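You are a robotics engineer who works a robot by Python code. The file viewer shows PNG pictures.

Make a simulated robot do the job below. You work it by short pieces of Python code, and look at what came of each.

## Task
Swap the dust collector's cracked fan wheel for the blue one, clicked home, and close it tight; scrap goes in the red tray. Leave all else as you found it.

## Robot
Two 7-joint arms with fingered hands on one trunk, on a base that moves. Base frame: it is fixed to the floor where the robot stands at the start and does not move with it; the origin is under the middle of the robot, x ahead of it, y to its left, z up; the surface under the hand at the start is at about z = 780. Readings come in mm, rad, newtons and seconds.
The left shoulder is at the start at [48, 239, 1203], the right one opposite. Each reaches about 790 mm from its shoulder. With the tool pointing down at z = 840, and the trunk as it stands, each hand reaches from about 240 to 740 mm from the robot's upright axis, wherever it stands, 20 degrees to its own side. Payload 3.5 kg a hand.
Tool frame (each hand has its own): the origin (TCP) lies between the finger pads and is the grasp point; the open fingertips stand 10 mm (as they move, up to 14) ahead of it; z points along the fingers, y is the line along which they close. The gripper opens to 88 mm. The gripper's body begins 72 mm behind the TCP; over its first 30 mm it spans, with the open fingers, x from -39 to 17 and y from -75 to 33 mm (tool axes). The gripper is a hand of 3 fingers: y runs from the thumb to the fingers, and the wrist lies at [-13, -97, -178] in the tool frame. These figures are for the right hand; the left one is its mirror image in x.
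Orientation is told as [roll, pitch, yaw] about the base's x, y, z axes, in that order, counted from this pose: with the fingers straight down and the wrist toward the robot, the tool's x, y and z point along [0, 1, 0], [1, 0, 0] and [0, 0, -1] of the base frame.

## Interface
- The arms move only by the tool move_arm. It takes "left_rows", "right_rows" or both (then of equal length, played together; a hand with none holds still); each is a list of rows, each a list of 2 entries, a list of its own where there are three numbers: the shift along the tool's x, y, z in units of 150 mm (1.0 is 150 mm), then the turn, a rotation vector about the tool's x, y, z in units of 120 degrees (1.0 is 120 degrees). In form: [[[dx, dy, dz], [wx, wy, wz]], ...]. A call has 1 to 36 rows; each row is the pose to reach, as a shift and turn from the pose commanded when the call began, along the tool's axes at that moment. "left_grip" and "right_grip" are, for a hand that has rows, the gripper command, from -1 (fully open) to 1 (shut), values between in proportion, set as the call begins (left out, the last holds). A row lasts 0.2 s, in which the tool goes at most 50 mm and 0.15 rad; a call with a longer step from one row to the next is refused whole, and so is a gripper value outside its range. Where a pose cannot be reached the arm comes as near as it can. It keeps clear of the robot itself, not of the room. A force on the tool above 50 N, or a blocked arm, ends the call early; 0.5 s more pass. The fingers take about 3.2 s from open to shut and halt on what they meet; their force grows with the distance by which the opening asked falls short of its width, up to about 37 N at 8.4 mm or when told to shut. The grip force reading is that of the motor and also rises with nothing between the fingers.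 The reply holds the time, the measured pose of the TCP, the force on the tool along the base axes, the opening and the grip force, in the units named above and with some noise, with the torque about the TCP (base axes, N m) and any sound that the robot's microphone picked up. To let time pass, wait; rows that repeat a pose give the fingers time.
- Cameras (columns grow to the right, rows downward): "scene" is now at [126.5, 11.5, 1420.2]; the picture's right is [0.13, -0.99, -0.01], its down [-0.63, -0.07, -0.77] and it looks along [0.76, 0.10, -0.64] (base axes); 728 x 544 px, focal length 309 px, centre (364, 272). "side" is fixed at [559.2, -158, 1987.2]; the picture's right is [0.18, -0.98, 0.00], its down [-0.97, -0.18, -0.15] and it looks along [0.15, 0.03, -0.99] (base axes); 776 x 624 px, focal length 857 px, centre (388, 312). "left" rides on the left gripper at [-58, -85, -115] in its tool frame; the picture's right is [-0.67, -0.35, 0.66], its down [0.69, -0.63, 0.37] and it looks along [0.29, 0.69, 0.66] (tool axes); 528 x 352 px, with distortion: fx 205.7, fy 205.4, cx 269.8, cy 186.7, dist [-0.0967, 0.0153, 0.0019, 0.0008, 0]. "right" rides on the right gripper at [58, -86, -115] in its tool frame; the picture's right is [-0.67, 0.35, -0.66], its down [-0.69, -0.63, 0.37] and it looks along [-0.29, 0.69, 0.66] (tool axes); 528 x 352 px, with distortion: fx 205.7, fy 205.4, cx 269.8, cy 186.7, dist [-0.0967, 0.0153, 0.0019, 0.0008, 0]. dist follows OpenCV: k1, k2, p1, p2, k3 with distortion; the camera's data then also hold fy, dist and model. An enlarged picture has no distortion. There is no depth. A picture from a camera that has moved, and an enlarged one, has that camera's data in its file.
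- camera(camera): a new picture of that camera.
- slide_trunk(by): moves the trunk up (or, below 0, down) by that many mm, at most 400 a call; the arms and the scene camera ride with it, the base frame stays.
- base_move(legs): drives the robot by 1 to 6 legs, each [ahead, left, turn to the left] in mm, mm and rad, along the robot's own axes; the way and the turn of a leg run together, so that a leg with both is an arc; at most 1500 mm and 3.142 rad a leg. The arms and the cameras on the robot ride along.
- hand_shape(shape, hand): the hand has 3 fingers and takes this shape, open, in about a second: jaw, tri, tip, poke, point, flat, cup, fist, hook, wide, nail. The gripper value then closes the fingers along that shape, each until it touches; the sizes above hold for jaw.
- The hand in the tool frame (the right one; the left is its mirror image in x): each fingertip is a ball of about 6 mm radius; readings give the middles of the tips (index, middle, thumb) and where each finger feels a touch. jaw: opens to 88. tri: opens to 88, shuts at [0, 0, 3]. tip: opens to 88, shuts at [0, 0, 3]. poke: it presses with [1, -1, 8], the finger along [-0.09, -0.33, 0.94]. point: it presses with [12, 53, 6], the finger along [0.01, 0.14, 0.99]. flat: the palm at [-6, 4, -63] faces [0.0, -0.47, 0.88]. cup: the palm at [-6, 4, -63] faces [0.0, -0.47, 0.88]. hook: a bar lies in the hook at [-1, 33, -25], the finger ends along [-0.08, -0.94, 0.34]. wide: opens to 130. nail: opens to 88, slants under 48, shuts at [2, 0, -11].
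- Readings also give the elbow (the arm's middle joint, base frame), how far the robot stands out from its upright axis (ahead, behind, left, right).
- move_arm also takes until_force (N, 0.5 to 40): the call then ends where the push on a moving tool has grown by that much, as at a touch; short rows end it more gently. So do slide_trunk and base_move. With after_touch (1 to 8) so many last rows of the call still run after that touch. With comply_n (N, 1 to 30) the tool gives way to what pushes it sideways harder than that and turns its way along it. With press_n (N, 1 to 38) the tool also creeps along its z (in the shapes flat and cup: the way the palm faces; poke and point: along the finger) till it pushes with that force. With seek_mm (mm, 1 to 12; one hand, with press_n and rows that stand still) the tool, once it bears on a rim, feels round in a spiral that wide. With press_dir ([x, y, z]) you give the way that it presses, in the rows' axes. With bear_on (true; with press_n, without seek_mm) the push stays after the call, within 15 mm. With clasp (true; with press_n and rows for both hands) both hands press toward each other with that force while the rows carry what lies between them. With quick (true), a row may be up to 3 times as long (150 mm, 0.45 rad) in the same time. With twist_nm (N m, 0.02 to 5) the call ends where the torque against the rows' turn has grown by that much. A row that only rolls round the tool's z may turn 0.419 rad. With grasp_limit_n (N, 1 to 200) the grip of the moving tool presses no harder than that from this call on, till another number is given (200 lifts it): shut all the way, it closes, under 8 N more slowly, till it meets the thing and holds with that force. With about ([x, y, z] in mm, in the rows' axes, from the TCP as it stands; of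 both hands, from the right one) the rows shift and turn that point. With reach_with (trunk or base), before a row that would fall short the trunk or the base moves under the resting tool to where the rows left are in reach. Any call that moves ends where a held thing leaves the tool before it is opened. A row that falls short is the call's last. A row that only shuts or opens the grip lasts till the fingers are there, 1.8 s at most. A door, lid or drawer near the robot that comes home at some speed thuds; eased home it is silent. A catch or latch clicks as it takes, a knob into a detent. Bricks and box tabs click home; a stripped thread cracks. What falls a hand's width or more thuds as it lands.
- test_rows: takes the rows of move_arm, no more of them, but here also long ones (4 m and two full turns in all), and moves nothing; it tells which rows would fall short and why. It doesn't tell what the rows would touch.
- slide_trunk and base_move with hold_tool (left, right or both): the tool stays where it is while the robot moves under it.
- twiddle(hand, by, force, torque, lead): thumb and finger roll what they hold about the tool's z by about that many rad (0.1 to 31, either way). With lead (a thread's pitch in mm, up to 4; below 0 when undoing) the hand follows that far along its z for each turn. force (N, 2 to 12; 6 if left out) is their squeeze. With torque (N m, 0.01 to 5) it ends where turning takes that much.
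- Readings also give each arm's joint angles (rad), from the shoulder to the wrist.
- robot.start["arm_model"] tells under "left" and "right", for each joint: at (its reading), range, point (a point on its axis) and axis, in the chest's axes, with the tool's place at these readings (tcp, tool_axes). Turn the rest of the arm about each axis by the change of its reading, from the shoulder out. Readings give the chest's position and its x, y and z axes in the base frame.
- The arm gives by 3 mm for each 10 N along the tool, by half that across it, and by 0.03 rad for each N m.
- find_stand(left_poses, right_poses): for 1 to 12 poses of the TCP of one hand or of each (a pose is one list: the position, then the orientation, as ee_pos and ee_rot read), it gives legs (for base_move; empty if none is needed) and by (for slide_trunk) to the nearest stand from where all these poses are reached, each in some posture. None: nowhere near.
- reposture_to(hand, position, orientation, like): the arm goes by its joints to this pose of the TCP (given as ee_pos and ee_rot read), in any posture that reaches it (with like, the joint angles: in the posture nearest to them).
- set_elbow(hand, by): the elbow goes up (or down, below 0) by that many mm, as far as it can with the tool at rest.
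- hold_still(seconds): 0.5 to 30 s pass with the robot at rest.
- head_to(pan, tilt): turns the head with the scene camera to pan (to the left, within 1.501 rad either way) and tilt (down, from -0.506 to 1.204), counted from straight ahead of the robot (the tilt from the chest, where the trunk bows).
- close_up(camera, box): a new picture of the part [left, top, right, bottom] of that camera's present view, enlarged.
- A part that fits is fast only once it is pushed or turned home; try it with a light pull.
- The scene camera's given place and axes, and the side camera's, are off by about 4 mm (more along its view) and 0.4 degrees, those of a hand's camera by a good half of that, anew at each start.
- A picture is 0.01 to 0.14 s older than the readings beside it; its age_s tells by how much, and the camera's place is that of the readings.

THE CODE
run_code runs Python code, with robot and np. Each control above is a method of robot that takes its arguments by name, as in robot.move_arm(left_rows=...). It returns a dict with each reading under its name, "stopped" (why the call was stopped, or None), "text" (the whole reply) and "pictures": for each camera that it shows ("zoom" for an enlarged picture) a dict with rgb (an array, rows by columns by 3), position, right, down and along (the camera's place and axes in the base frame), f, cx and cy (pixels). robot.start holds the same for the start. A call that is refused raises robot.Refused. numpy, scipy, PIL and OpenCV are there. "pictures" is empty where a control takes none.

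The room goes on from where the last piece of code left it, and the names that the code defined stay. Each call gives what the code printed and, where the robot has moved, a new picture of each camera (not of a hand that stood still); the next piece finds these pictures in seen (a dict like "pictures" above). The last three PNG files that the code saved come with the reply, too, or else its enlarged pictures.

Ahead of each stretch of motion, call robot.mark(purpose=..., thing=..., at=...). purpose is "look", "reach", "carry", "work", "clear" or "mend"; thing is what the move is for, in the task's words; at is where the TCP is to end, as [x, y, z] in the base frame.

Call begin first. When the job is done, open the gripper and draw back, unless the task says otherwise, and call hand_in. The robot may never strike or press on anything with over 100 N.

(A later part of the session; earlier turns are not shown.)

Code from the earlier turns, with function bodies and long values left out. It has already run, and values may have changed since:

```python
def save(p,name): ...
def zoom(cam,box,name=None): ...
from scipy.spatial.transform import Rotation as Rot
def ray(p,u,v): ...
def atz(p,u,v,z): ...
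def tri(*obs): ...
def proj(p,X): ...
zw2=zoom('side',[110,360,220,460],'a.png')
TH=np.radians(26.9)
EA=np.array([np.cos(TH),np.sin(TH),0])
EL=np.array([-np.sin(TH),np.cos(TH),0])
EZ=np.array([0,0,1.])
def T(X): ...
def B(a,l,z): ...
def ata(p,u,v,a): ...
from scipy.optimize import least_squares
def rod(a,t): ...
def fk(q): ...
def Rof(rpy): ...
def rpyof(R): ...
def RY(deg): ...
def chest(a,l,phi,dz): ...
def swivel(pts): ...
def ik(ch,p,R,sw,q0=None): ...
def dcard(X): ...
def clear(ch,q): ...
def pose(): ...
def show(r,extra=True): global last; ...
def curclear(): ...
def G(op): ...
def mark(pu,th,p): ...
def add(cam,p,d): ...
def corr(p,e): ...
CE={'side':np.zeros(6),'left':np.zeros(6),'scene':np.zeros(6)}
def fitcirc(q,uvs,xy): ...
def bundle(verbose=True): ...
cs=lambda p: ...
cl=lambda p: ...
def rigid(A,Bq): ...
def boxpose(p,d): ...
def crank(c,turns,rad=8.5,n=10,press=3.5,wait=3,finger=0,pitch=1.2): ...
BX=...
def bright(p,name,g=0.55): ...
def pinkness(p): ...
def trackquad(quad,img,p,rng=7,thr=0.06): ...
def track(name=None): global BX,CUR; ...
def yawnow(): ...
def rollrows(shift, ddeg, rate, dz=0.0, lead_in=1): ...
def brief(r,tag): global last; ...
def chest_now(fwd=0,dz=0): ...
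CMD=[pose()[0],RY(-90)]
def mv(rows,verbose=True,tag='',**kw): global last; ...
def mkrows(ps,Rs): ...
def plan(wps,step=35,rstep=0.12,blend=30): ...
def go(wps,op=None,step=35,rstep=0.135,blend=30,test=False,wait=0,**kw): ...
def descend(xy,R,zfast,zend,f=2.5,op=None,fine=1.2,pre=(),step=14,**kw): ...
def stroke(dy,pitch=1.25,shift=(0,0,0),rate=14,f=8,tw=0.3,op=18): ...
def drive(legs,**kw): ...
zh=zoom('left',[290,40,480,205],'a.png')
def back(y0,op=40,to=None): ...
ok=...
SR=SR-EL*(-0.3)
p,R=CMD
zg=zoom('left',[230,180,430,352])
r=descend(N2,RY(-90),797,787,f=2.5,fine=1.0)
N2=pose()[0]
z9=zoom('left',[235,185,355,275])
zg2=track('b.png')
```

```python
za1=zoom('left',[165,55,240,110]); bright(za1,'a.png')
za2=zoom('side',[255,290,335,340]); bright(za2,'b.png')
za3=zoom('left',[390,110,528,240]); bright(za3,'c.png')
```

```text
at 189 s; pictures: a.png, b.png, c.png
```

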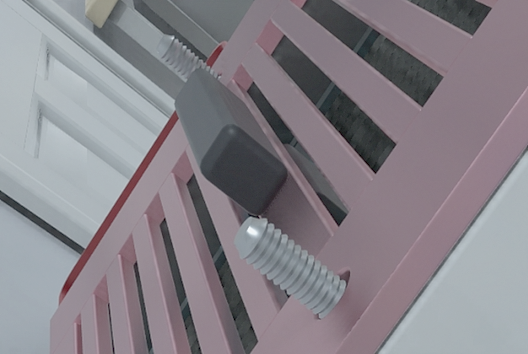

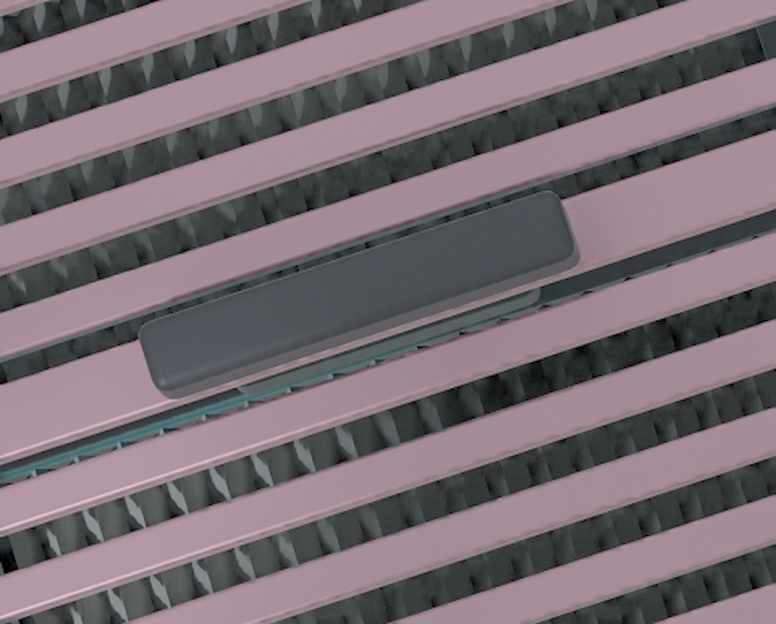

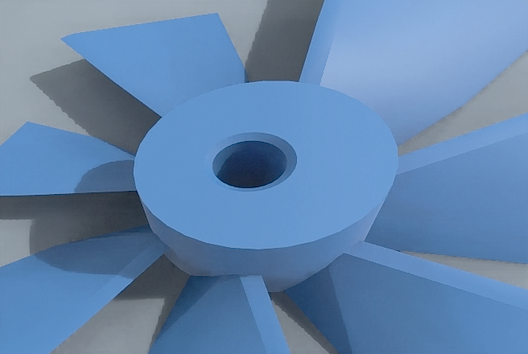

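```python
print('handle corner',[T(tri((cl(za1),229,128),(cs(za2),162,386))[0]),T(tri((cl(za1),200,165),(cs(za2),142,328))[0])])
print('studL',T(tri((cl(za1),245,235),(cs(zg2),166,388))[0]),'studR',T(atz(cs(zg2),584.5,252,870.7)),T(atz(cs(zg2),166,388,870.7)))
HUB,e=tri((cl(za3),250,160),(cs(zw2),345,313),(cl(zh),188,159)); print('hub',T(HUB),e, fitcirc(cl(za3),[(134,175),(398,148),(290,81),(245,249),(165,115),(365,215)],HUB))
H=(atz(cs(za2),151,357,869.5)+atz(cs(za2),566,223,869.5))/2; print('handle centre',T(H))
mark('clear',"dust collector's right thumb nut",N2+[0,0,100])
r=go([(CMD[0]+[0,0,22],None,15),(B(640,-160,895),RY(-105))],op=40,wait=1)
mark('reach',"dust collector's grille",np.r_[H[:2],869])
show(robot.hand_shape(shape='jaw',hand='left'))
YG=-177.5
r=go([(np.r_[H[:2],905]+EL*12,RY(-168)),(np.r_[H[:2],890],RY(YG))],op=30); print(curclear(),r['left_fingertips'])
z9=zoom('left',[215,160,365,280]); bright(z9,'a.png')
```

```text
handle corner [array([ 615.02, -285.56,  870.06]), array([ 622.91, -285.14,  870.7 ])]
studL [ 617.59 -231.25  871.27] studR [ 624.12 -397.32  870.7 ] [ 618.06 -231.11  870.7 ]
hub [551.79 -99.01 806.48] [0.8, 0.7, 0.9] (array([906.73,  48.01]), array([0., 0., 0., 0., 0., 0.]))
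handle centre [ 620.52 -314.55  869.5 ]
t 193.0 TCP(a,l,z) [ 640.82 -160.5   894.8 ] rpy deg [   0.06    0.06 -104.71] F [-0.04  0.13 -0.1 ] M [ 0.02 -0.03  0.03] gap 39.4 gf 0.0 elbow [ 523.  129. 1212.] stopped None
    | left joints allow a turn about the tool's z of: [3.665, -0.349]
    measured-commanded [ 0.82 -0.5  -0.2 ]
t 193.9 TCP(a,l,z) [ 640.87 -160.41  894.8 ] rpy deg [   0.06    0.06 -104.82] F [ 0.27  0.31 -0.1 ] M [-0.03 -0.03  0.  ] gap 84.3 gf 0.0 elbow [ 523.  129. 1212.] stopped None
t 196.6 TCP(a,l,z) [ 619.31 -314.53  890.3 ] rpy deg [   0.29   -0.11 -177.3 ] F [-0.4  -0.36 -0.1 ] M [ 0.02 -0.02  0.01] gap 31.7 gf 0.1 elbow [ 584.  -85. 1165.] stopped None
    | left joints allow a turn about the tool's z of: [2.443, -1.396]
    measured-commanded [-1.22  0.02  0.3 ]
[216. 173. 137. 213.] [[-4.5, 21.6, 2.8], [8.5, 21.6, 2.7], [-0.4, -21.1, 1.7]]
at 197 s; pictures: scene, left, side, a.png
```

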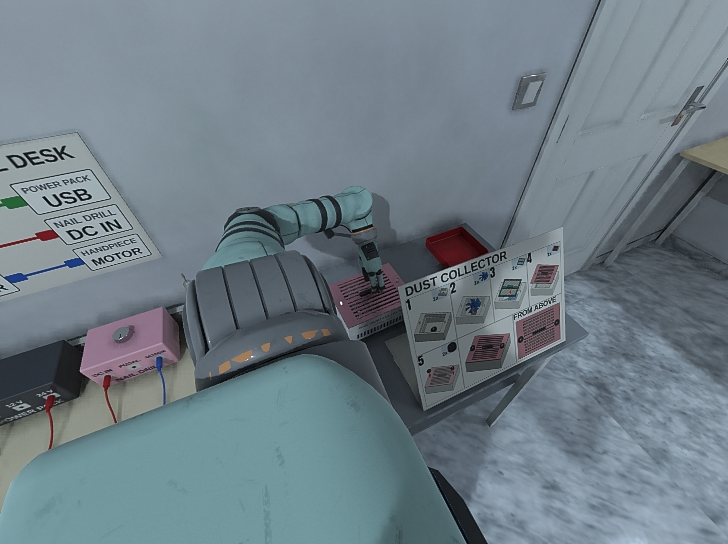

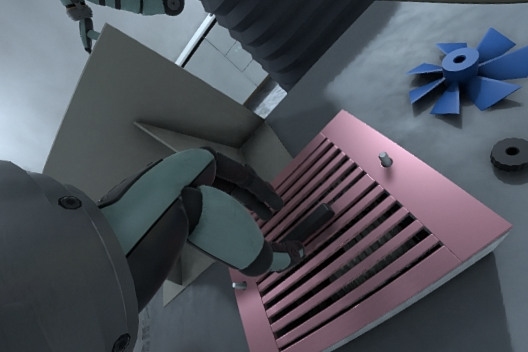

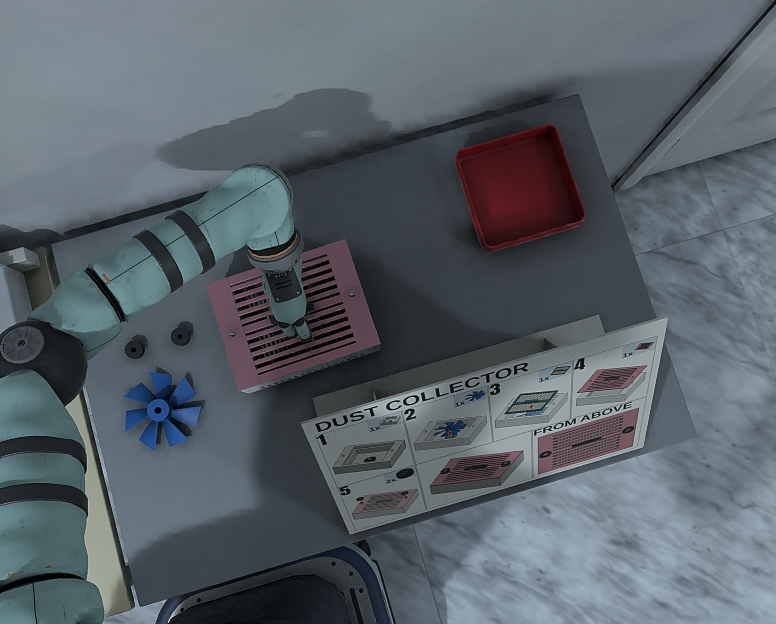

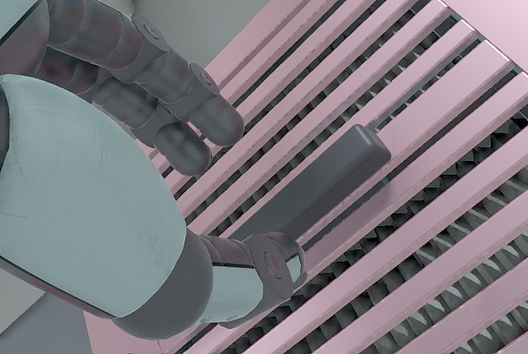

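```python
GP=np.r_[H[:2],868.3]+EA*0.6
r=go([(GP,RY(YG))],step=8,until_force=4)
still=lambda n=1:[[[0,0,0],[0,0,0]]]*n
r=mv(still(2),left_grip=1.0,grasp_limit_n=16); print(r['left_fingertips'])
GP=CMD[0].copy(); GPm=pose()
gref=robot.camera(camera='left')['pictures']['left']; save(gref,'b.png')
grefL=zoom('left',[345,105,405,165]); grefR=zoom('left',[185,255,245,305])
mark('carry',"dust collector's grille",B(402,-150,794))
r=mv(mkrows([GP+[0,0,z] for z in (1.5,4,7,11,15,20,25,30)],[RY(YG)]*8),until_force=6); print(r['left_fingertips'])
z9=zoom('left',[300,60,528,260]); bright(z9,'a.png')
```

```text
t 198.5 TCP(a,l,z) [ 620.25 -314.22  868.2 ] rpy deg [   0.29   -0.11 -177.24] F [0.   0.22 1.  ] M [0.04 0.06 0.04] gap 31.7 gf 0.1 elbow [ 580.  -90. 1149.] stopped stopped in row 5 (left hand): the force on the tool changed by as much as was asked; the commanded pose now lies on the row's line, as far along as the tool got
    | left_touch: [[-9.8, 21.1, 10.9], -, -]
    | left joints allow a turn about the tool's z of: [2.443, -1.396]
    | stopped in row 5 (left hand): the force on the tool changed by as much as was asked; the commanded pose now lies on the row's line, as far along as the tool got
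    measured-commanded [-0.88  0.33 -0.1 ]
t 201.2 TCP(a,l,z) [ 620.03 -313.55  868.3 ] rpy deg [   0.4     0.06 -177.36] F [ 0.98 -0.5   2.1 ] M [ 0.02  0.04 -0.05] gap 7.5 gf 14.8 elbow [ 576.  -91. 1149.] stopped None
    | left_touch: [[-5.0, 5.0, 2.3], [8.4, 5.9, 4.7], [0.0, -5.2, 2.5]]
    | left joints allow a turn about the tool's z of: [2.443, -1.396]
    measured-commanded [-1.1  1.   0. ]
[[-5.0, 9.2, 2.4], [8.9, 9.2, 4.3], [-0.4, -9.5, 2.3]]
t 203.2 TCP(a,l,z) [ 621.   -315.61  898.8 ] rpy deg [   0.4     0.06 -177.36] F [-0.14 -0.27 -1.3 ] M [-0.01 -0.   -0.01] gap 6.1 gf 16.7 elbow [ 589.  -82. 1170.] stopped None
    | left_touch: [[-5.2, 5.3, 1.8], [7.9, 4.7, 4.5], [-1.6, -4.8, 1.8]]
    | left joints allow a turn about the tool's z of: [2.443, -1.396]
    measured-commanded [-0.12 -1.06  0.5 ]
[[-3.6, 10.1, 1.6], [8.2, 7.3, 4.0], [-1.2, -7.5, 1.7]]
at 203 s; pictures: scene, left, side, b.png, a.png
```

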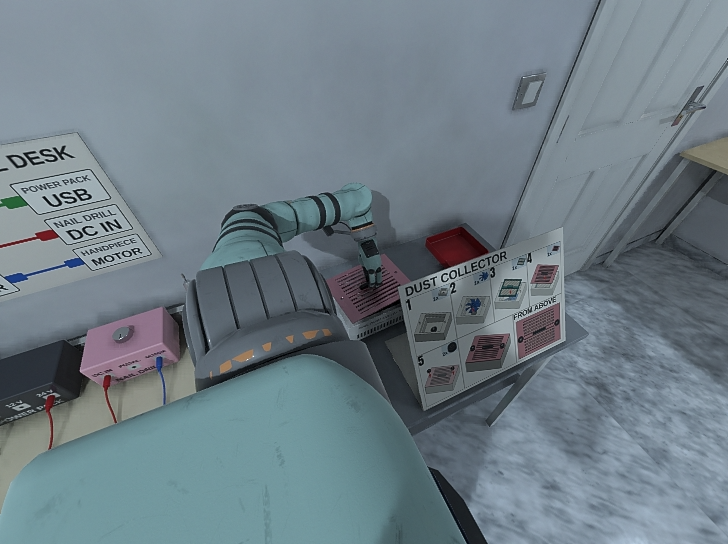

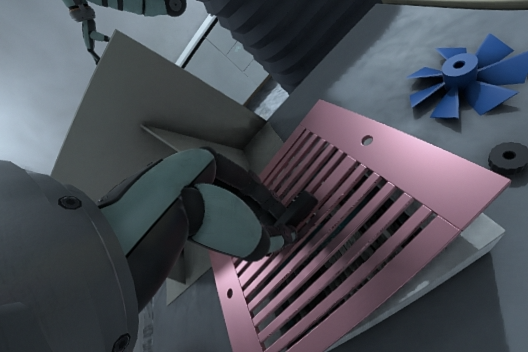

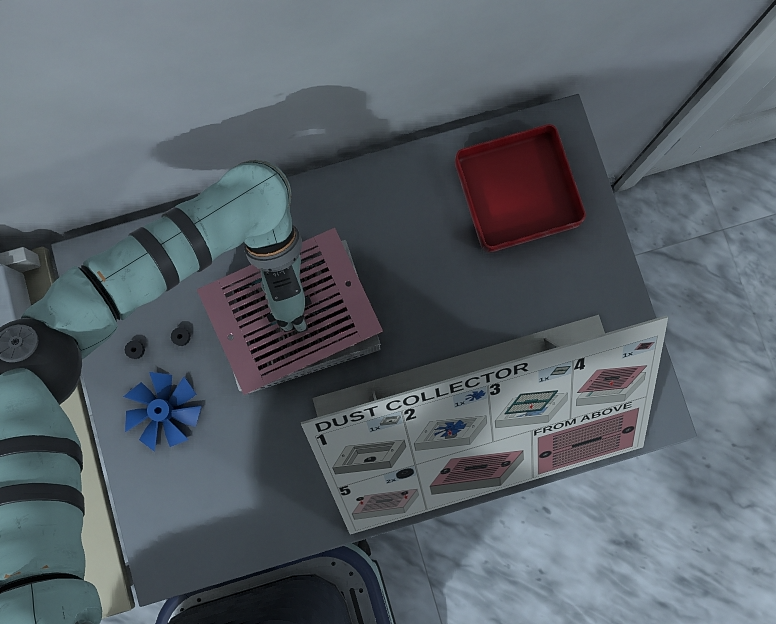

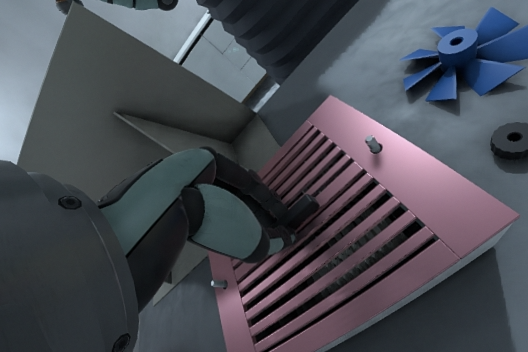

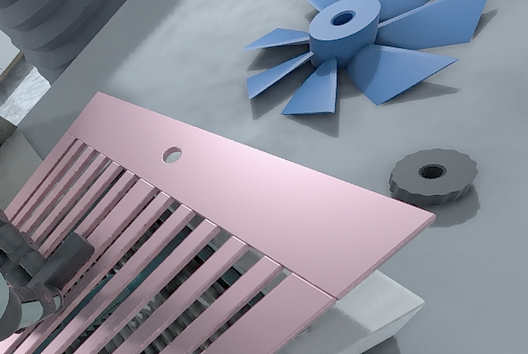

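```python
GM={'farL':(75,98,0),'farR':(75,-98,0),'nearR':(-75,-98,0),'nearL':(-75,98,0),'holeL':(0,83.1,0),'holeR':(0,-83.1,0)}
def fitpose(model,obs,c0):
    def f(x):
        R=rod(EZ,TH)@Rot.from_euler('xyz',x[3:],degrees=True).as_matrix(); out=[]
        for q,d in obs:
            for k,uv in d.items():
                X=x[:3]+R@np.array(model[k],float); out+=list((proj(q,X)-uv)/q['f']*np.linalg.norm(X-q['position']))
        return out
    s=least_squares(f,np.r_[c0,0,0,0]); print('pose',T(s.x[:3]),'rpy',s.x[3:],'rms mm',np.sqrt(np.mean(s.fun**2)).round(2))
    return s.x[:3],rod(EZ,TH)@Rot.from_euler('xyz',s.x[3:],degrees=True).as_matrix()
gc,gR=fitpose(GM,[(cs(seen['side']),{'farL':(198,289),'farR':(334,229),'nearR':(383,330),'nearL':(249,390),'holeR':(348.5,283.5)}),(cl(z9),{'nearL':(100,92),'farL':(435,214),'holeL':(172,154.5)}),(cl(seen['left']),{'holeR':(229.5,293)})],H)
def toolfor(c,R,c1,R1):
    D=R1@R.T; return c1+D@(CMD[0]-c),D@CMD[1]
pT,RT=toolfor(gc,gR,B(402,-165,783),rod(EZ,TH)); print(T(pT),np.degrees(rpyof(rod(EZ,-TH)@RT)))
wp=[(B(590,-175,903),RT),(B(440,-165,870),RT),(pT+[0,0,35],RT),(pT+[0,0,10],RT,18)]
go(wp,test=True)
```

```text
pose [ 621.44 -315.    888.25] rpy [ 1.27 -3.88  8.87] rms mm 2.23
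[ 402.44 -164.29  793.03] [  1.69  -3.71 173.53]
13 every row is in reach
left fingertips at the last pose, as now bent (base frame): [[423.0, 35.0, 801.0], [429.0, 25.0, 799.0], [440.0, 39.0, 800.0]]
at 203 s; pictures: scene, side
```

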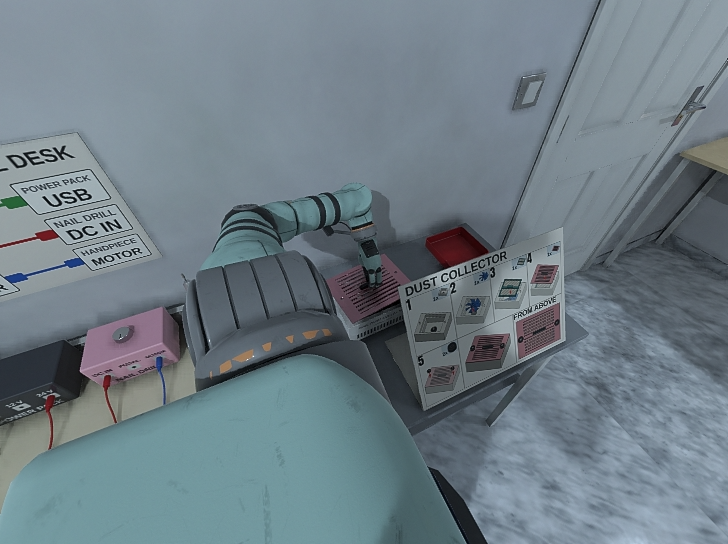

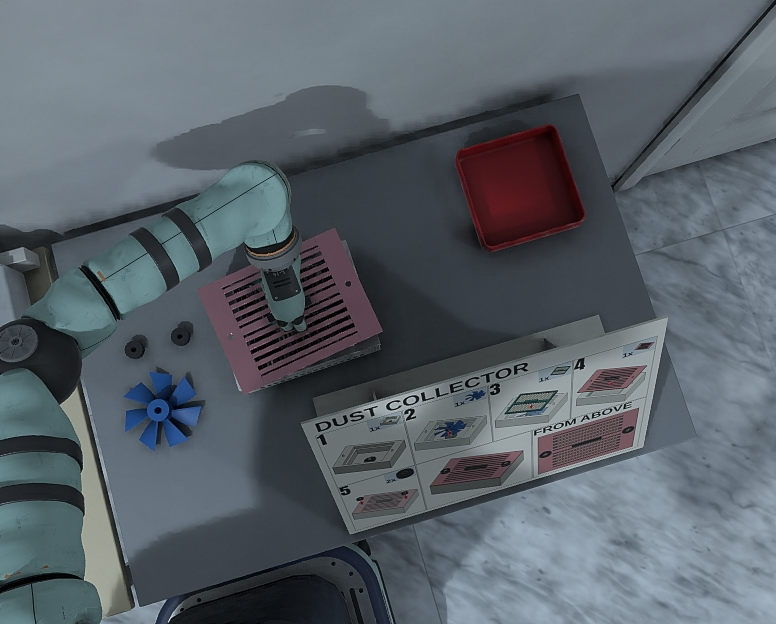

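```python
z9b=zoom('left',[300,60,528,260]); bright(z9b,'a.png'); zs9=zoom('side',[185,220,405,400],'b.png'); z9c=zoom('left',[205,170,365,310]); bright(z9c,'c.png')
print(T(z9['position']),T(z9b['position']))
```

```text
[ 703.39 -252.68 1012.4 ] [ 703.39 -252.68 1012.4 ]
at 203 s; pictures: a.png, b.png, c.png
```

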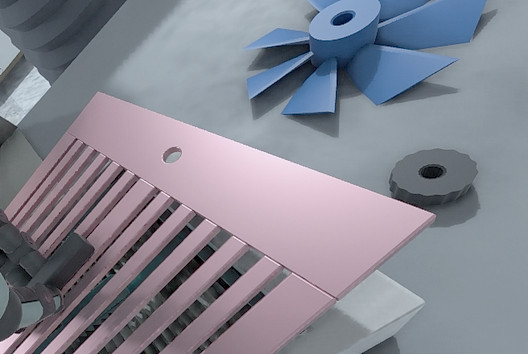

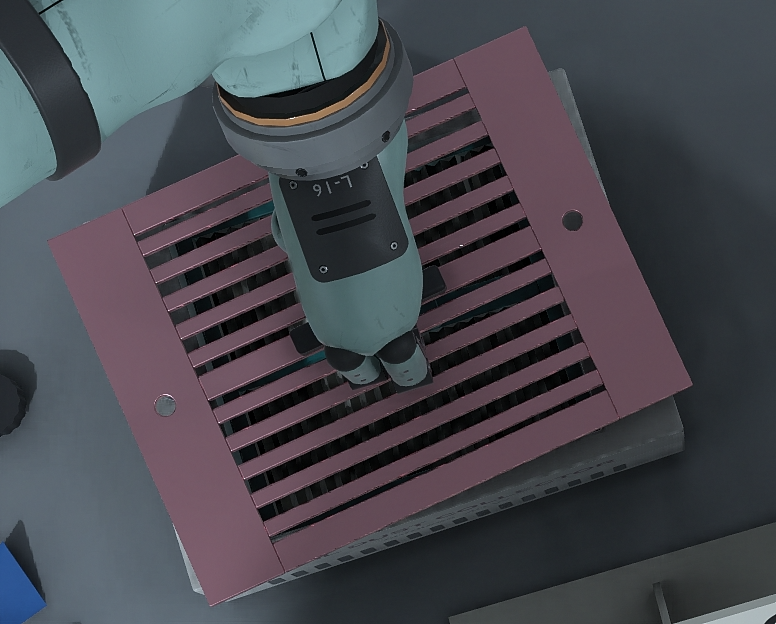

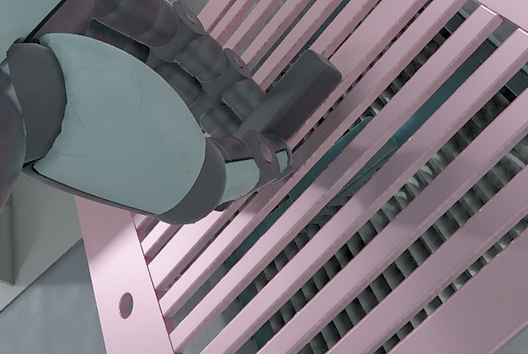

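```python
o1=(cs(zs9),{'farL':(47,241),'farR':(526,27),'nearR':(692,384),'nearL':(211,605),'holeR':(572,220.5),'holeL':(165,405)})
o2=[(cl(z9b),{'nearL':(100,92),'farL':(435,214),'holeL':(172,154.5)}),(cl(z9c),{'holeR':(126,304.5)})]
fitpose(GM,[o1],H); fitpose(GM,o2,H); gc,gR=fitpose(GM,[o1]+o2,H)
print(T(atz(cl(z9b),342,18,806.5)),T(atz(cl(z9b),433,171,792)), T(atz(cs(seen['side']),181,333.5,792)))
```

```text
pose [ 621.6  -314.01  886.61] rpy [ 1.64 -2.09  8.86] rms mm 0.16
pose [ 620.51 -313.74  888.06] rpy [ 0.62 -3.19  8.81] rms mm 0.32
pose [ 620.89 -314.03  888.32] rpy [ 0.87 -3.38  8.77] rms mm 0.4
[551.34 -98.81 806.5 ] [ 644.68 -148.47  792.  ] [ 649.01 -151.87  792.  ]
at 203 s; pictures: none, as the robot has not moved
```

```python
pT,RT=toolfor(gc,gR,B(402,-165,783),rod(EZ,TH))
mark('carry',"dust collector's grille",pT)
r=go([(B(595,-175,903),RT),(B(430,-165,872),RT),(pT+[0,0,35],RT),(pT+[0,0,9],RT,16)],step=28,blend=35); print(curclear(),r['left_fingertips'],r['left_joint angles'])
if not r['stopped']:
    r=descend(pT,RT,pT[2]+4,pT[2]-6,f=3,fine=1.0)
zf=zoom('side',[185,220,405,400],'b.png')
```

```text
t 207.0 TCP(a,l,z) [ 401.67 -165.09  800.8 ] rpy deg [  1.26  -3.38 173.7 ] F [-0.36 -0.27 -0.4 ] M [ 0.01 -0.    0.  ] gap 6.7 gf 15.4 elbow [ 511.   66. 1112.] stopped None
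    | left_touch: [[-4.9, 6.0, 2.0], [9.9, 4.1, 3.5], [0.0, -5.6, 2.6]]
    | left joints allow a turn about the tool's z of: [4.363, -1.745]
    measured-commanded [-1.07  0.31 -1.16]
[291.  91.  85. 182.] [[-5.1, 9.6, 1.5], [10.6, 6.3, 4.3], [0.6, -8.0, 2.2]] [-0.618, 0.81, -0.061, 1.894, 1.892, -1.473, -1.457]
t 208.5 TCP(a,l,z) [ 401.14 -164.15  793.5 ] rpy deg [  1.32  -3.5  173.7 ] F [-0.45  0.   -0.8 ] M [ 0.08 -0.05 -0.03] gap 6.0 gf 16.4 elbow [ 509.   67. 1110.] stopped stopped in row 5 (left hand): the force on the tool changed by as much as was asked; the commanded pose now lies on the row's line, as far along as the tool got
    | left_touch: [[-4.5, 5.7, 1.9], [9.8, 3.9, 4.5], [0.1, -5.8, 4.0]]
    | left joints allow a turn about the tool's z of: [4.363, -1.745]
    | stopped in row 5 (left hand): the force on the tool changed by as much as was asked; the commanded pose now lies on the row's line, as far along as the tool got
    measured-commanded [-1.6   1.26 -0.01]
at 208 s; pictures: scene, left, side, b.png
```

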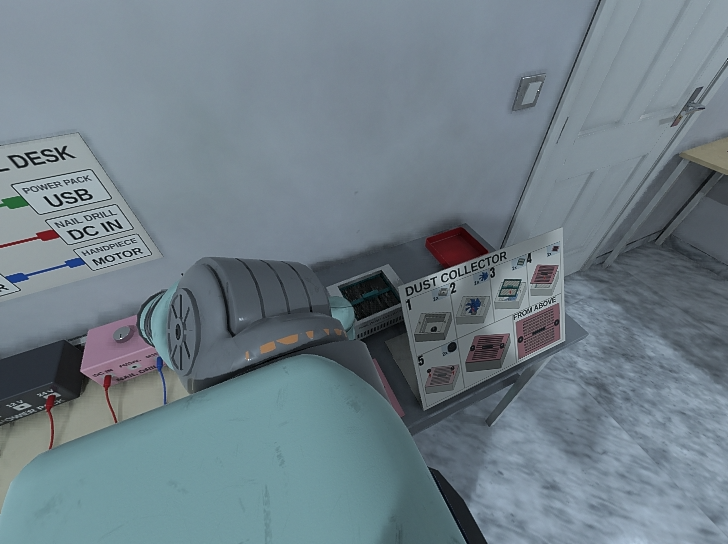

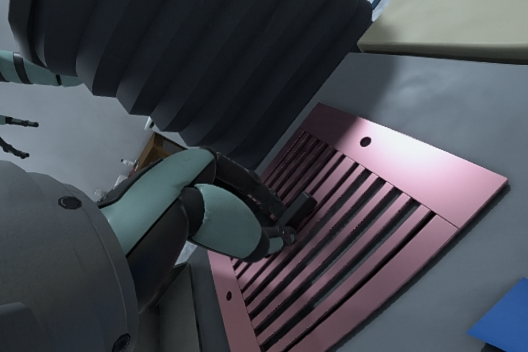

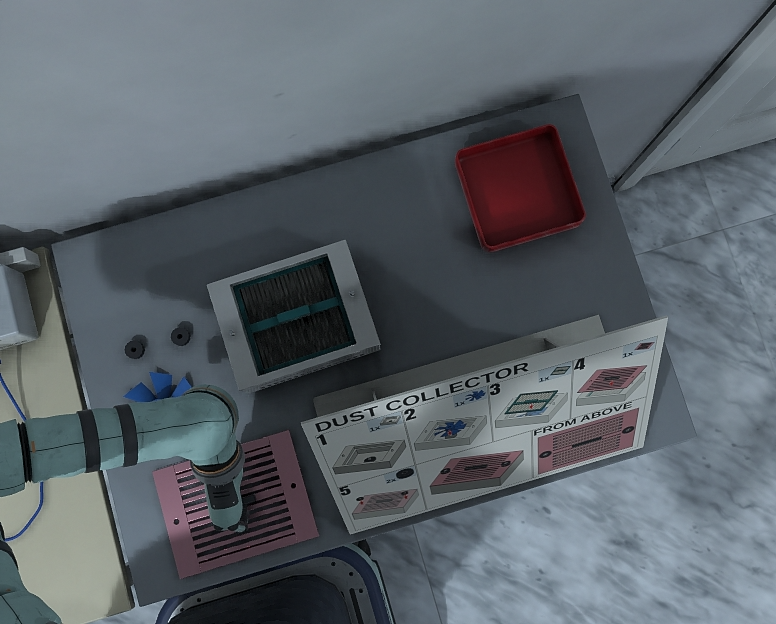

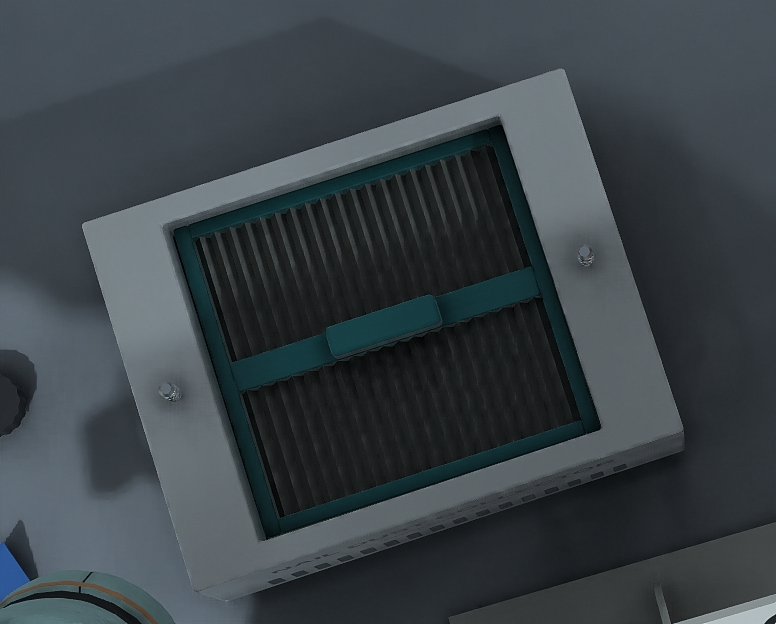

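```python
zf2=zoom('scene',[325,250,410,335]); bright(zf2,'b.png')
FH=(atz(cs(zf),330,343,853)+atz(cs(zf),438,308.5,853))/2; print('filter handle',T(FH))
for uv in [(164,224),(501,115),(600,430),(260,540)]: print('opening',T(atz(cs(zf),*uv,854.7)))
for uv in [(82,224),(563,68),(683,432),(194,595)]: print('outer',T(atz(cs(zf),*uv,854.7)))
GSET=[CMD[0].copy(),CMD[1].copy()]
mark('clear',"dust collector's grille",pT+[0,0,60])
r=mv(mkrows([CMD[0]-[0,0,0.6]]*3,[RT]*3),left_grip=G(30))
mark('reach',"dust collector's filter",np.r_[FH[:2],851])
r=go([(pT+[0,0,25],RT,18),(B(450,-170,885),RY(-182)),(B(590,-250,905),RY(YG)),(np.r_[FH[:2],900],RY(YG)),(np.r_[FH[:2],876],RY(YG),18)],blend=30); print(curclear())
zf3=zoom('left',[215,160,365,280]); bright(zf3,'a.png')
```

```text
filter handle [ 621.07 -315.38  853.  ]
opening [ 682.88 -244.2   854.7 ]
opening [ 688.01 -380.95  854.7 ]
opening [ 558.82 -384.27  854.7 ]
opening [ 554.4  -248.46  854.7 ]
outer [ 691.73 -213.74  854.7 ]
outer [ 699.29 -409.18  854.7 ]
outer [ 549.23 -414.57  854.7 ]
outer [ 541.21 -219.02  854.7 ]
t 210.6 TCP(a,l,z) [ 401.   -164.42  793.  ] rpy deg [  1.32  -3.32 173.7 ] F [-0.36 -0.27  2.8 ] M [ 0.02 -0.03  0.03] gap 28.5 gf 0.0 elbow [ 512.   65. 1108.] stopped None
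    | left_touch: [-, -, [-2.0, -24.0, 9.1]]
    | left joints allow a turn about the tool's z of: [4.363, -1.745]
    measured-commanded [-1.74  0.99  0.09]
t 213.8 TCP(a,l,z) [ 621.23 -314.27  875.8 ] rpy deg [   0.11    0.06 -177.47] F [ 1.12  0.22 -1.1 ] M [ 0.    0.   -0.05] gap 31.2 gf 0.0 elbow [ 578.  -89. 1156.] stopped None
    | left joints allow a turn about the tool's z of: [2.443, -1.396]
    measured-commanded [ 0.16  1.11 -0.2 ]
[207. 167. 143. 216.]
at 214 s; pictures: scene, left, side, b.png, a.png
```

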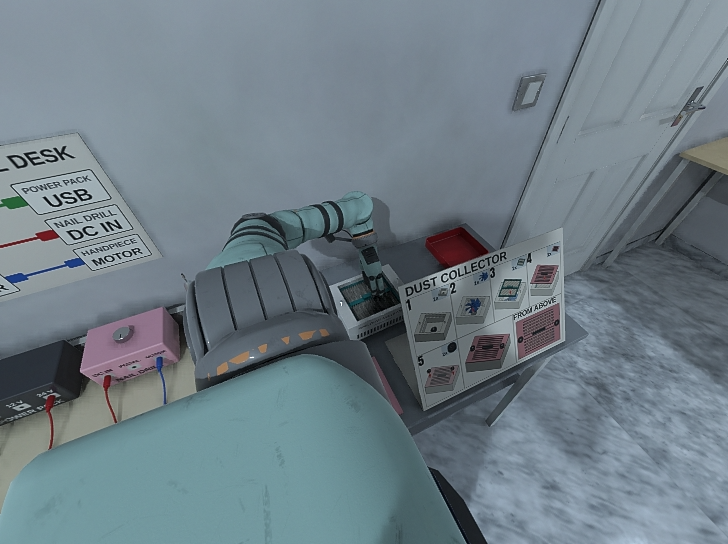

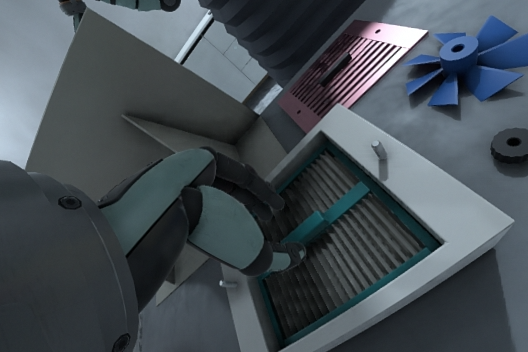

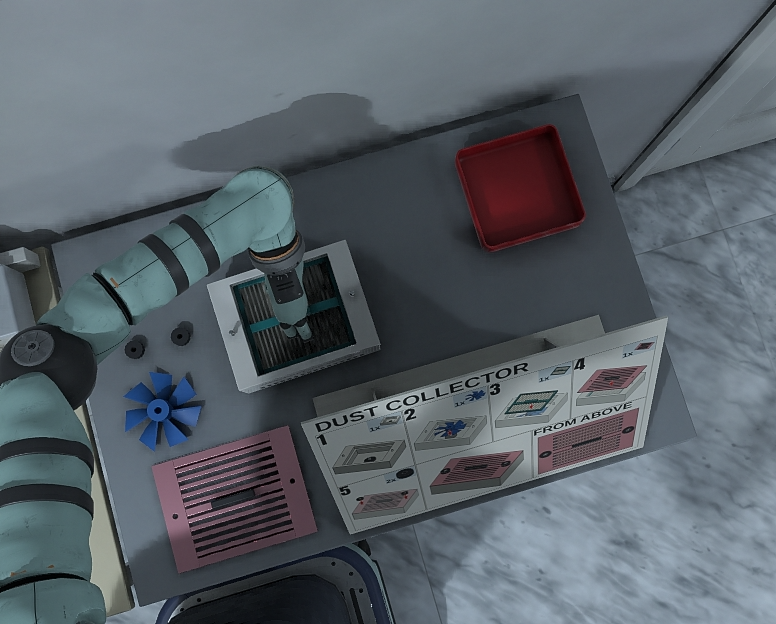

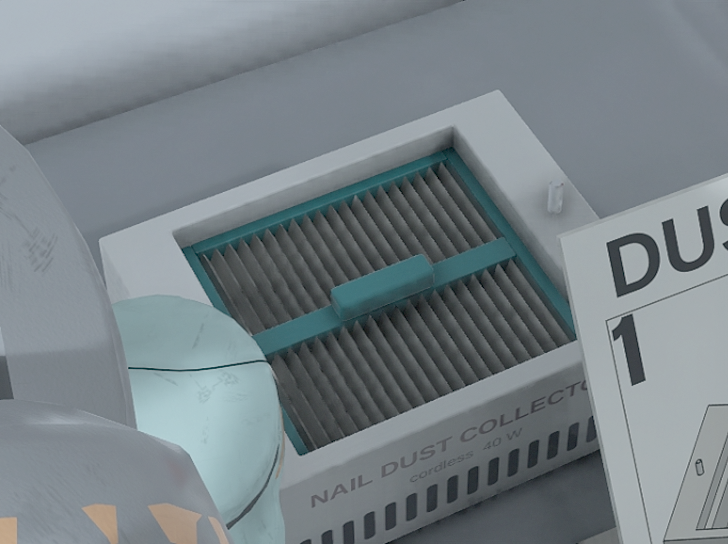

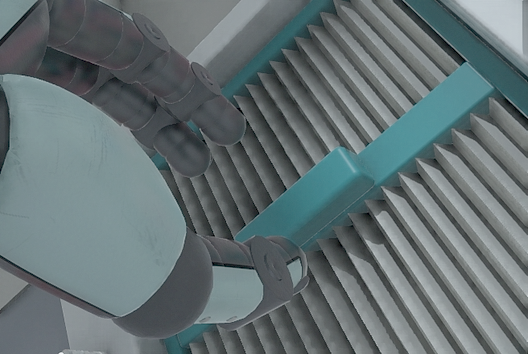

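```python
a1=tri((cl(zf3),339,147),(cs(zf),334,357));a2=tri((cl(zf3),360,173),(cs(zf),327,330));b1=tri((cl(zf3),467,62),(cs(zf),241,391));b2=tri((cl(zf3),493,91),(cs(zf),232,363))
for x in (a1,a2,b1,b2): print(T(x[0]),x[1])
zbar=(b1[0][2]+b2[0][2])/2
FP=np.r_[FH[:2],zbar+11.3]+EL*0.5
print(T(FP))
r=descend(FP,RY(YG),FP[2]+3,FP[2],f=3,op=26,step=10)
if r['stopped']: r=mv(mkrows([CMD[0]+[0,0,1]]*2,[RY(YG)]*2),left_grip=1.0,grasp_limit_n=10)
else: r=mv(still(2),left_grip=1.0,grasp_limit_n=10)
print(r['left_fingertips'])
FP=CMD[0].copy()
fref=robot.camera(camera='left')['pictures']['left']; save(fref,'b.png')
mark('carry',"dust collector's filter",B(750,-115,797))
r=mv(mkrows([FP+[0,0,z] for z in (1.5,4,8,13,18,23,28,33,38,43,48,52)],[RY(YG)]*12),until_force=5); print(r['left_fingertips'])
zs9=zoom('side',[185,220,405,400],'c.png')
```

```text
[ 615.14 -293.76  851.1 ] [0.3, 0.3]
[ 625.73 -293.32  851.24] [0.4, 0.4]
[ 613.86 -254.2   841.08] [0.3, 0.3]
[ 625.38 -254.16  841.74] [0.1, 0.1]
[ 621.07 -314.88  852.71]
t 215.6 TCP(a,l,z) [ 620.74 -313.91  853.2 ] rpy deg [   0.11    0.17 -177.47] F [ 0.41  0.8  -0.3 ] M [-0.03 -0.02 -0.01] gap 25.1 gf 0.0 elbow [ 572.  -98. 1142.] stopped None
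    | left joints allow a turn about the tool's z of: [2.443, -1.396]
    measured-commanded [-0.33  0.97  0.49]
t 216.9 TCP(a,l,z) [ 620.21 -313.86  853.3 ] rpy deg [   0.11    0.17 -177.47] F [-2.01  0.24 -0.3 ] M [0.01 0.   0.  ] gap 6.8 gf 10.0 elbow [ 572.  -98. 1142.] stopped None
    | left_touch: [[-4.9, 5.4, 3.7], [9.8, 4.1, 3.9], [0.4, -7.3, 1.8]]
    | left joints allow a turn about the tool's z of: [2.443, -1.396]
    measured-commanded [-0.87  1.02  0.59]
[[-4.4, 8.5, 3.9], [9.7, 9.1, 3.6], [-0.1, -10.9, 2.8]]
t 219.7 TCP(a,l,z) [ 620.33 -314.94  905.8 ] rpy deg [   0.23    0.17 -177.47] F [-0.18 -0.13  0.2 ] M [-0.   -0.01 -0.01] gap 7.8 gf 10.1 elbow [ 589.  -79. 1173.] stopped None
    | left_touch: [[-5.6, 3.9, 2.7], [9.3, 5.2, 3.0], [0.0, -8.7, 2.0]]
    | left joints allow a turn about the tool's z of: [2.443, -1.396]
    measured-commanded [-0.74 -0.06  1.09]
[[-4.7, 8.6, 2.9], [9.2, 9.2, 3.2], [0.4, -12.1, 2.0]]
at 220 s; pictures: scene, left, side, b.png, c.png
```

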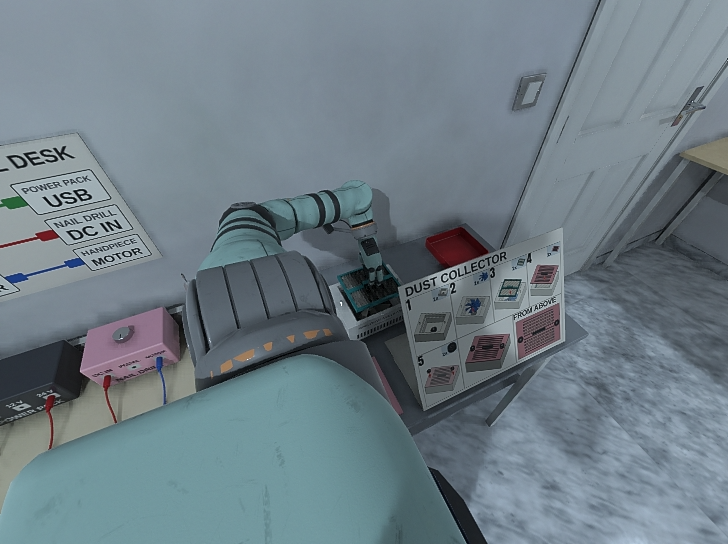

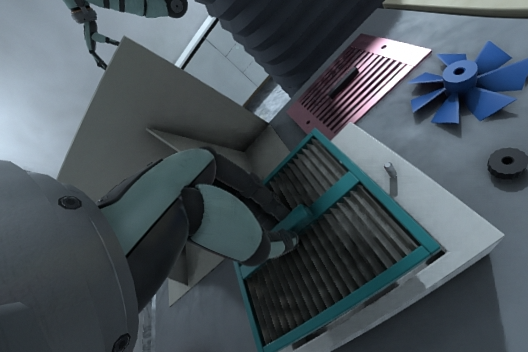

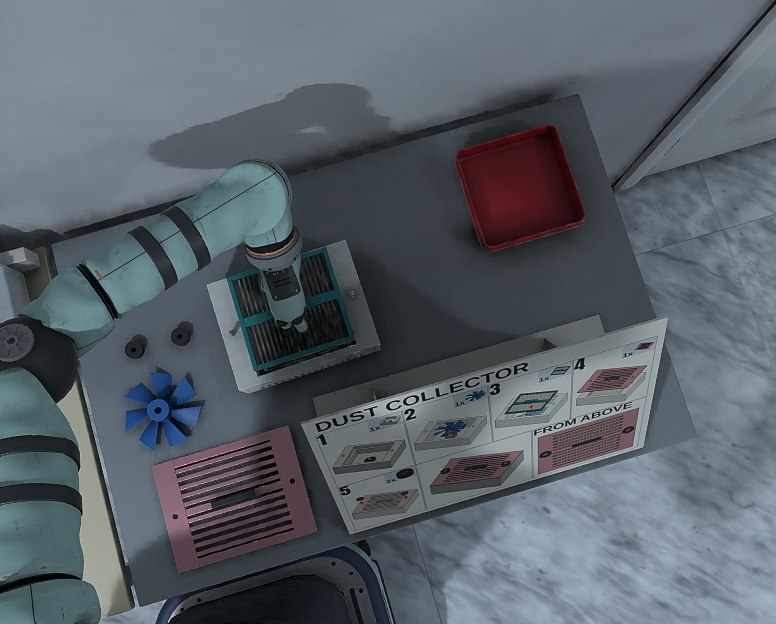

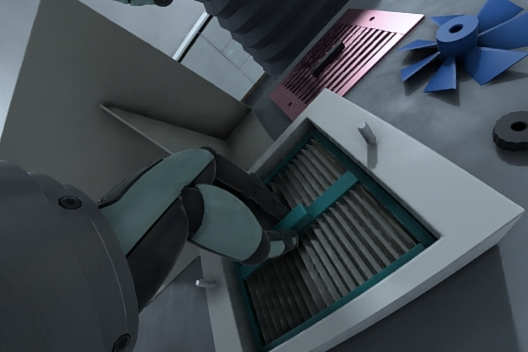

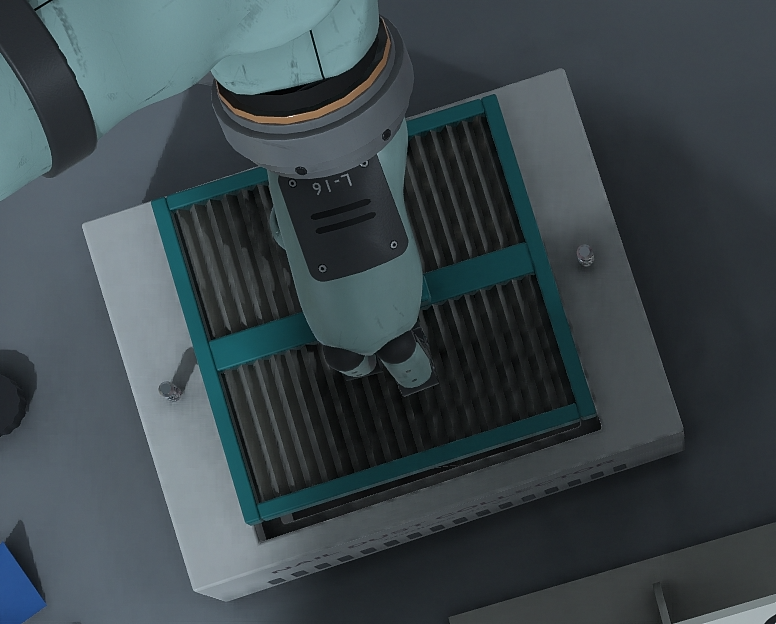

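```python
FS=B(748,-120,799)
wp=[(B(628,-285,912),RY(-168)),(B(665,-190,912),RY(-132)),(B(742,-122,885),RY(-95)),(B(748,-120,845),RY(-87.5)),(B(748,-120,812),RY(-87.5),18)]
go(wp,test=True)
r=go(wp,step=28,blend=30); print(r['left_fingertips'],r['left_joint angles'])
if not r['stopped']:
    r=descend(FS,RY(-87.5),805,793,f=2.5,fine=1.0)
zo=zoom('side',[215,240,375,385]); bright(zo,'a.png'); zo2=zoom('scene',[325,250,410,335]); bright(zo2,'b.png')
```

```text
16 every row is in reach
left fingertips at the last pose, as now bent (base frame): [[721.0, 222.0, 810.0], [734.0, 228.0, 810.0], [715.0, 242.0, 811.0]]
t 223.7 TCP(a,l,z) [ 746.78 -120.29  813.1 ] rpy deg [  0.17   0.   -87.58] F [ 0.04 -0.13 -1.3 ] M [-0.04  0.01  0.02] gap 6.8 gf 10.2 elbow [ 527.   73. 1139.] stopped None
    | left_touch: [[-4.9, 5.5, 3.3], [8.6, 4.4, 3.6], [0.3, -7.0, 1.6]]
    | left joints allow a turn about the tool's z of: [0.698, -0.524]
    measured-commanded [-1.22 -0.29  1.1 ]
[[-4.7, 8.6, 2.9], [8.6, 9.4, 4.0], [-0.5, -11.7, 1.4]] [-0.677, 0.846, 0.44, 1.031, 2.292, -0.974, -1.213]
t 225.9 TCP(a,l,z) [ 747.32 -120.11  801.8 ] rpy deg [  0.17   0.   -87.58] F [-0.94  0.14  1.3 ] M [-0.02 -0.01 -0.03] gap 7.4 gf 9.7 elbow [ 526.   64. 1131.] stopped stopped in row 8 (left hand): the force on the tool changed by as much as was asked; the commanded pose now lies on the row's line, as far along as the tool got
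    | left_touch: [[-5.3, 5.1, 2.5], [8.8, 4.9, 4.7], [-0.8, -7.2, 1.8]]
    | left joints allow a turn about the tool's z of: [0.524, -0.524]
    | stopped in row 8 (left hand): the force on the tool changed by as much as was asked; the commanded pose now lies on the row's line, as far along as the tool got
    measured-commanded [-0.68 -0.11  0.01]
at 226 s; pictures: scene, left, side, a.png, b.png
```

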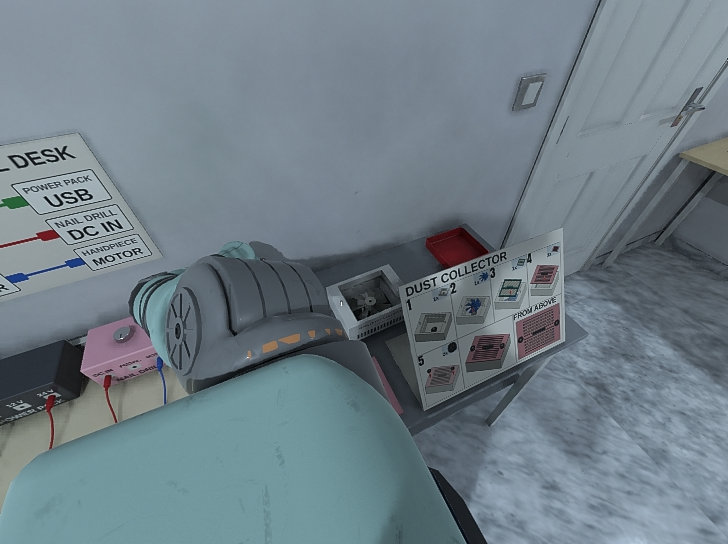

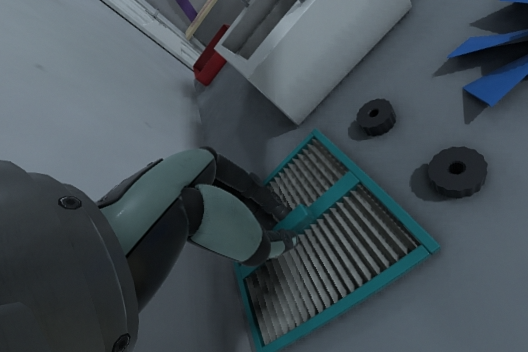

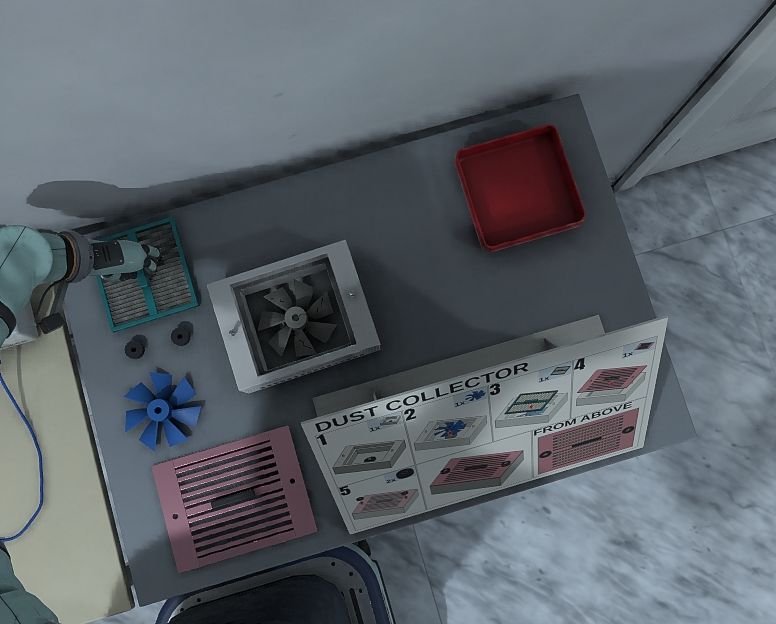

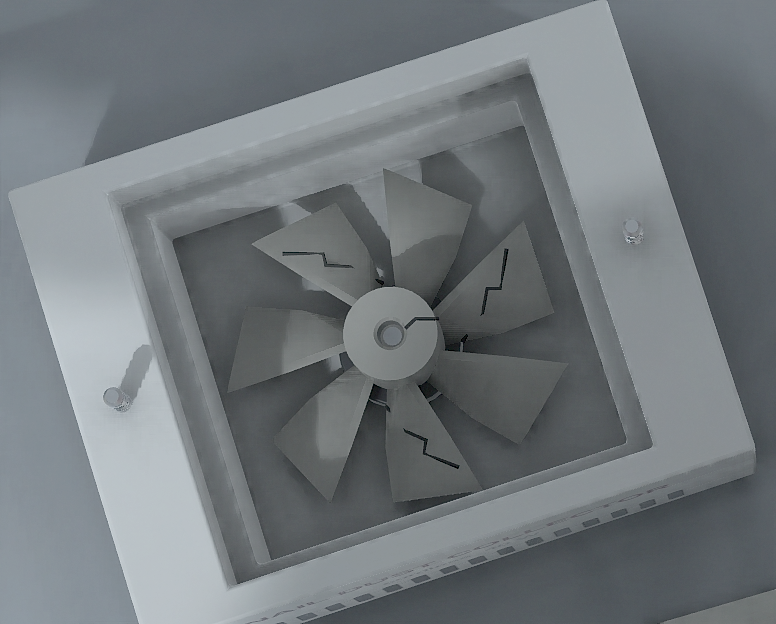

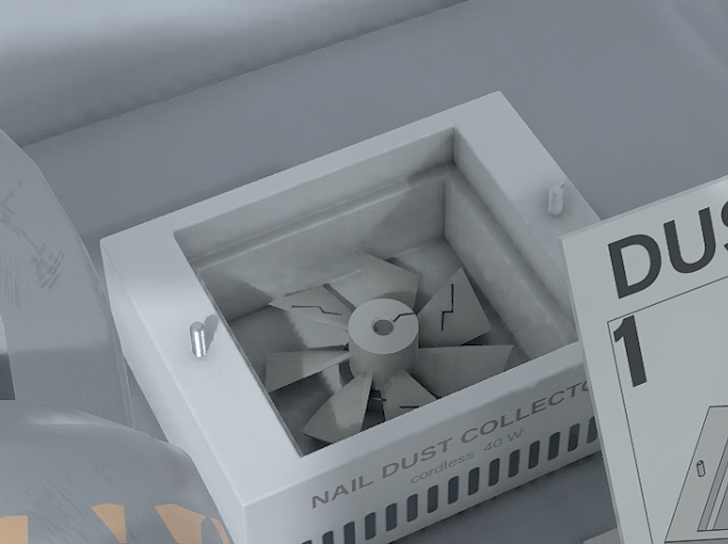

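```python
csc=lambda p:corr(p,CE['scene'])
OH,e=tri((cs(zo),390,333),(csc(zo2),383,326)); print('old hub top',T(OH),e)
print('check stud',T(tri((cs(zo),113.5,396),(csc(zo2),196,325))[0]),'floor',T(tri((cs(zo),523,126),(csc(zo2),443,238))[0]),'ledge',T(tri((cs(zo),517,100),(csc(zo2),444,178))[0]))
for z in (792,795,798): print(z,[np.linalg.norm((atz(cl(za3),u,v,z)-HUB)[:2]).round(1) for u,v in [(251,277),(352,248)]],np.linalg.norm((atz(cl(zh),198,223,z)-HUB)[:2]).round(1))
FSET=[CMD[0].copy(),CMD[1].copy()]
YW=-90
mark('clear',"dust collector's filter",FSET[0]+[0,0,60])
r=mv(mkrows([CMD[0]+[0,0,0.3]]*3,[CMD[1]]*3),left_grip=G(24))
WP=np.r_[OH[:2],OH[2]-2]-RY(YW)@np.array([1.5,-0.8,0])
mark('reach',"cracked fan wheel",WP)
r=go([(FSET[0]+[0,0,25],None,18),(B(725,-150,895),RY(YW)),(np.r_[WP[:2],900],RY(YW)),(np.r_[WP[:2],850],RY(YW),20)],blend=28,op=46); print(curclear(),r['left_fingertips'])
zw5=zoom('left',[235,175,365,285]); bright(zw5,'a.png')
```

```text
old hub top [ 621.19 -314.13  822.45] [0.1, 0.1]
check stud [ 617.8  -231.34  871.66] floor [ 681.47 -372.31  787.74] ledge [ 681.76 -372.96  828.72]
792 [np.float64(14.8), np.float64(14.3)] 15.7
795 [np.float64(15.7), np.float64(14.7)] 17.9
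798 [np.float64(16.5), np.float64(15.2)] 20.2
t 227.6 TCP(a,l,z) [ 747.37 -119.8   801.9 ] rpy deg [  0.17   0.   -87.58] F [-0.18 -0.13 -0.4 ] M [-0.   -0.01 -0.01] gap 23.3 gf 0.0 elbow [ 526.   64. 1131.] stopped None
    | left joints allow a turn about the tool's z of: [0.524, -0.524]
    measured-commanded [-0.63  0.2  -0.19]
t 230.8 TCP(a,l,z) [ 619.65 -316.72  851.4 ] rpy deg [ -0.06  -0.06 -89.81] F [0.59 0.94 0.4 ] M [0.   0.01 0.  ] gap 45.1 gf 0.0 elbow [ 594.   -8. 1222.] stopped None
    | left joints allow a turn about the tool's z of: [0.0, 0.0]
    measured-commanded [-0.04 -1.79  1.4 ]
[286. 138. 130. 111.] [[-4.6, 27.5, 3.8], [10.8, 27.6, 4.6], [0.2, -29.3, 2.5]]
at 231 s; pictures: scene, left, side, a.png
```

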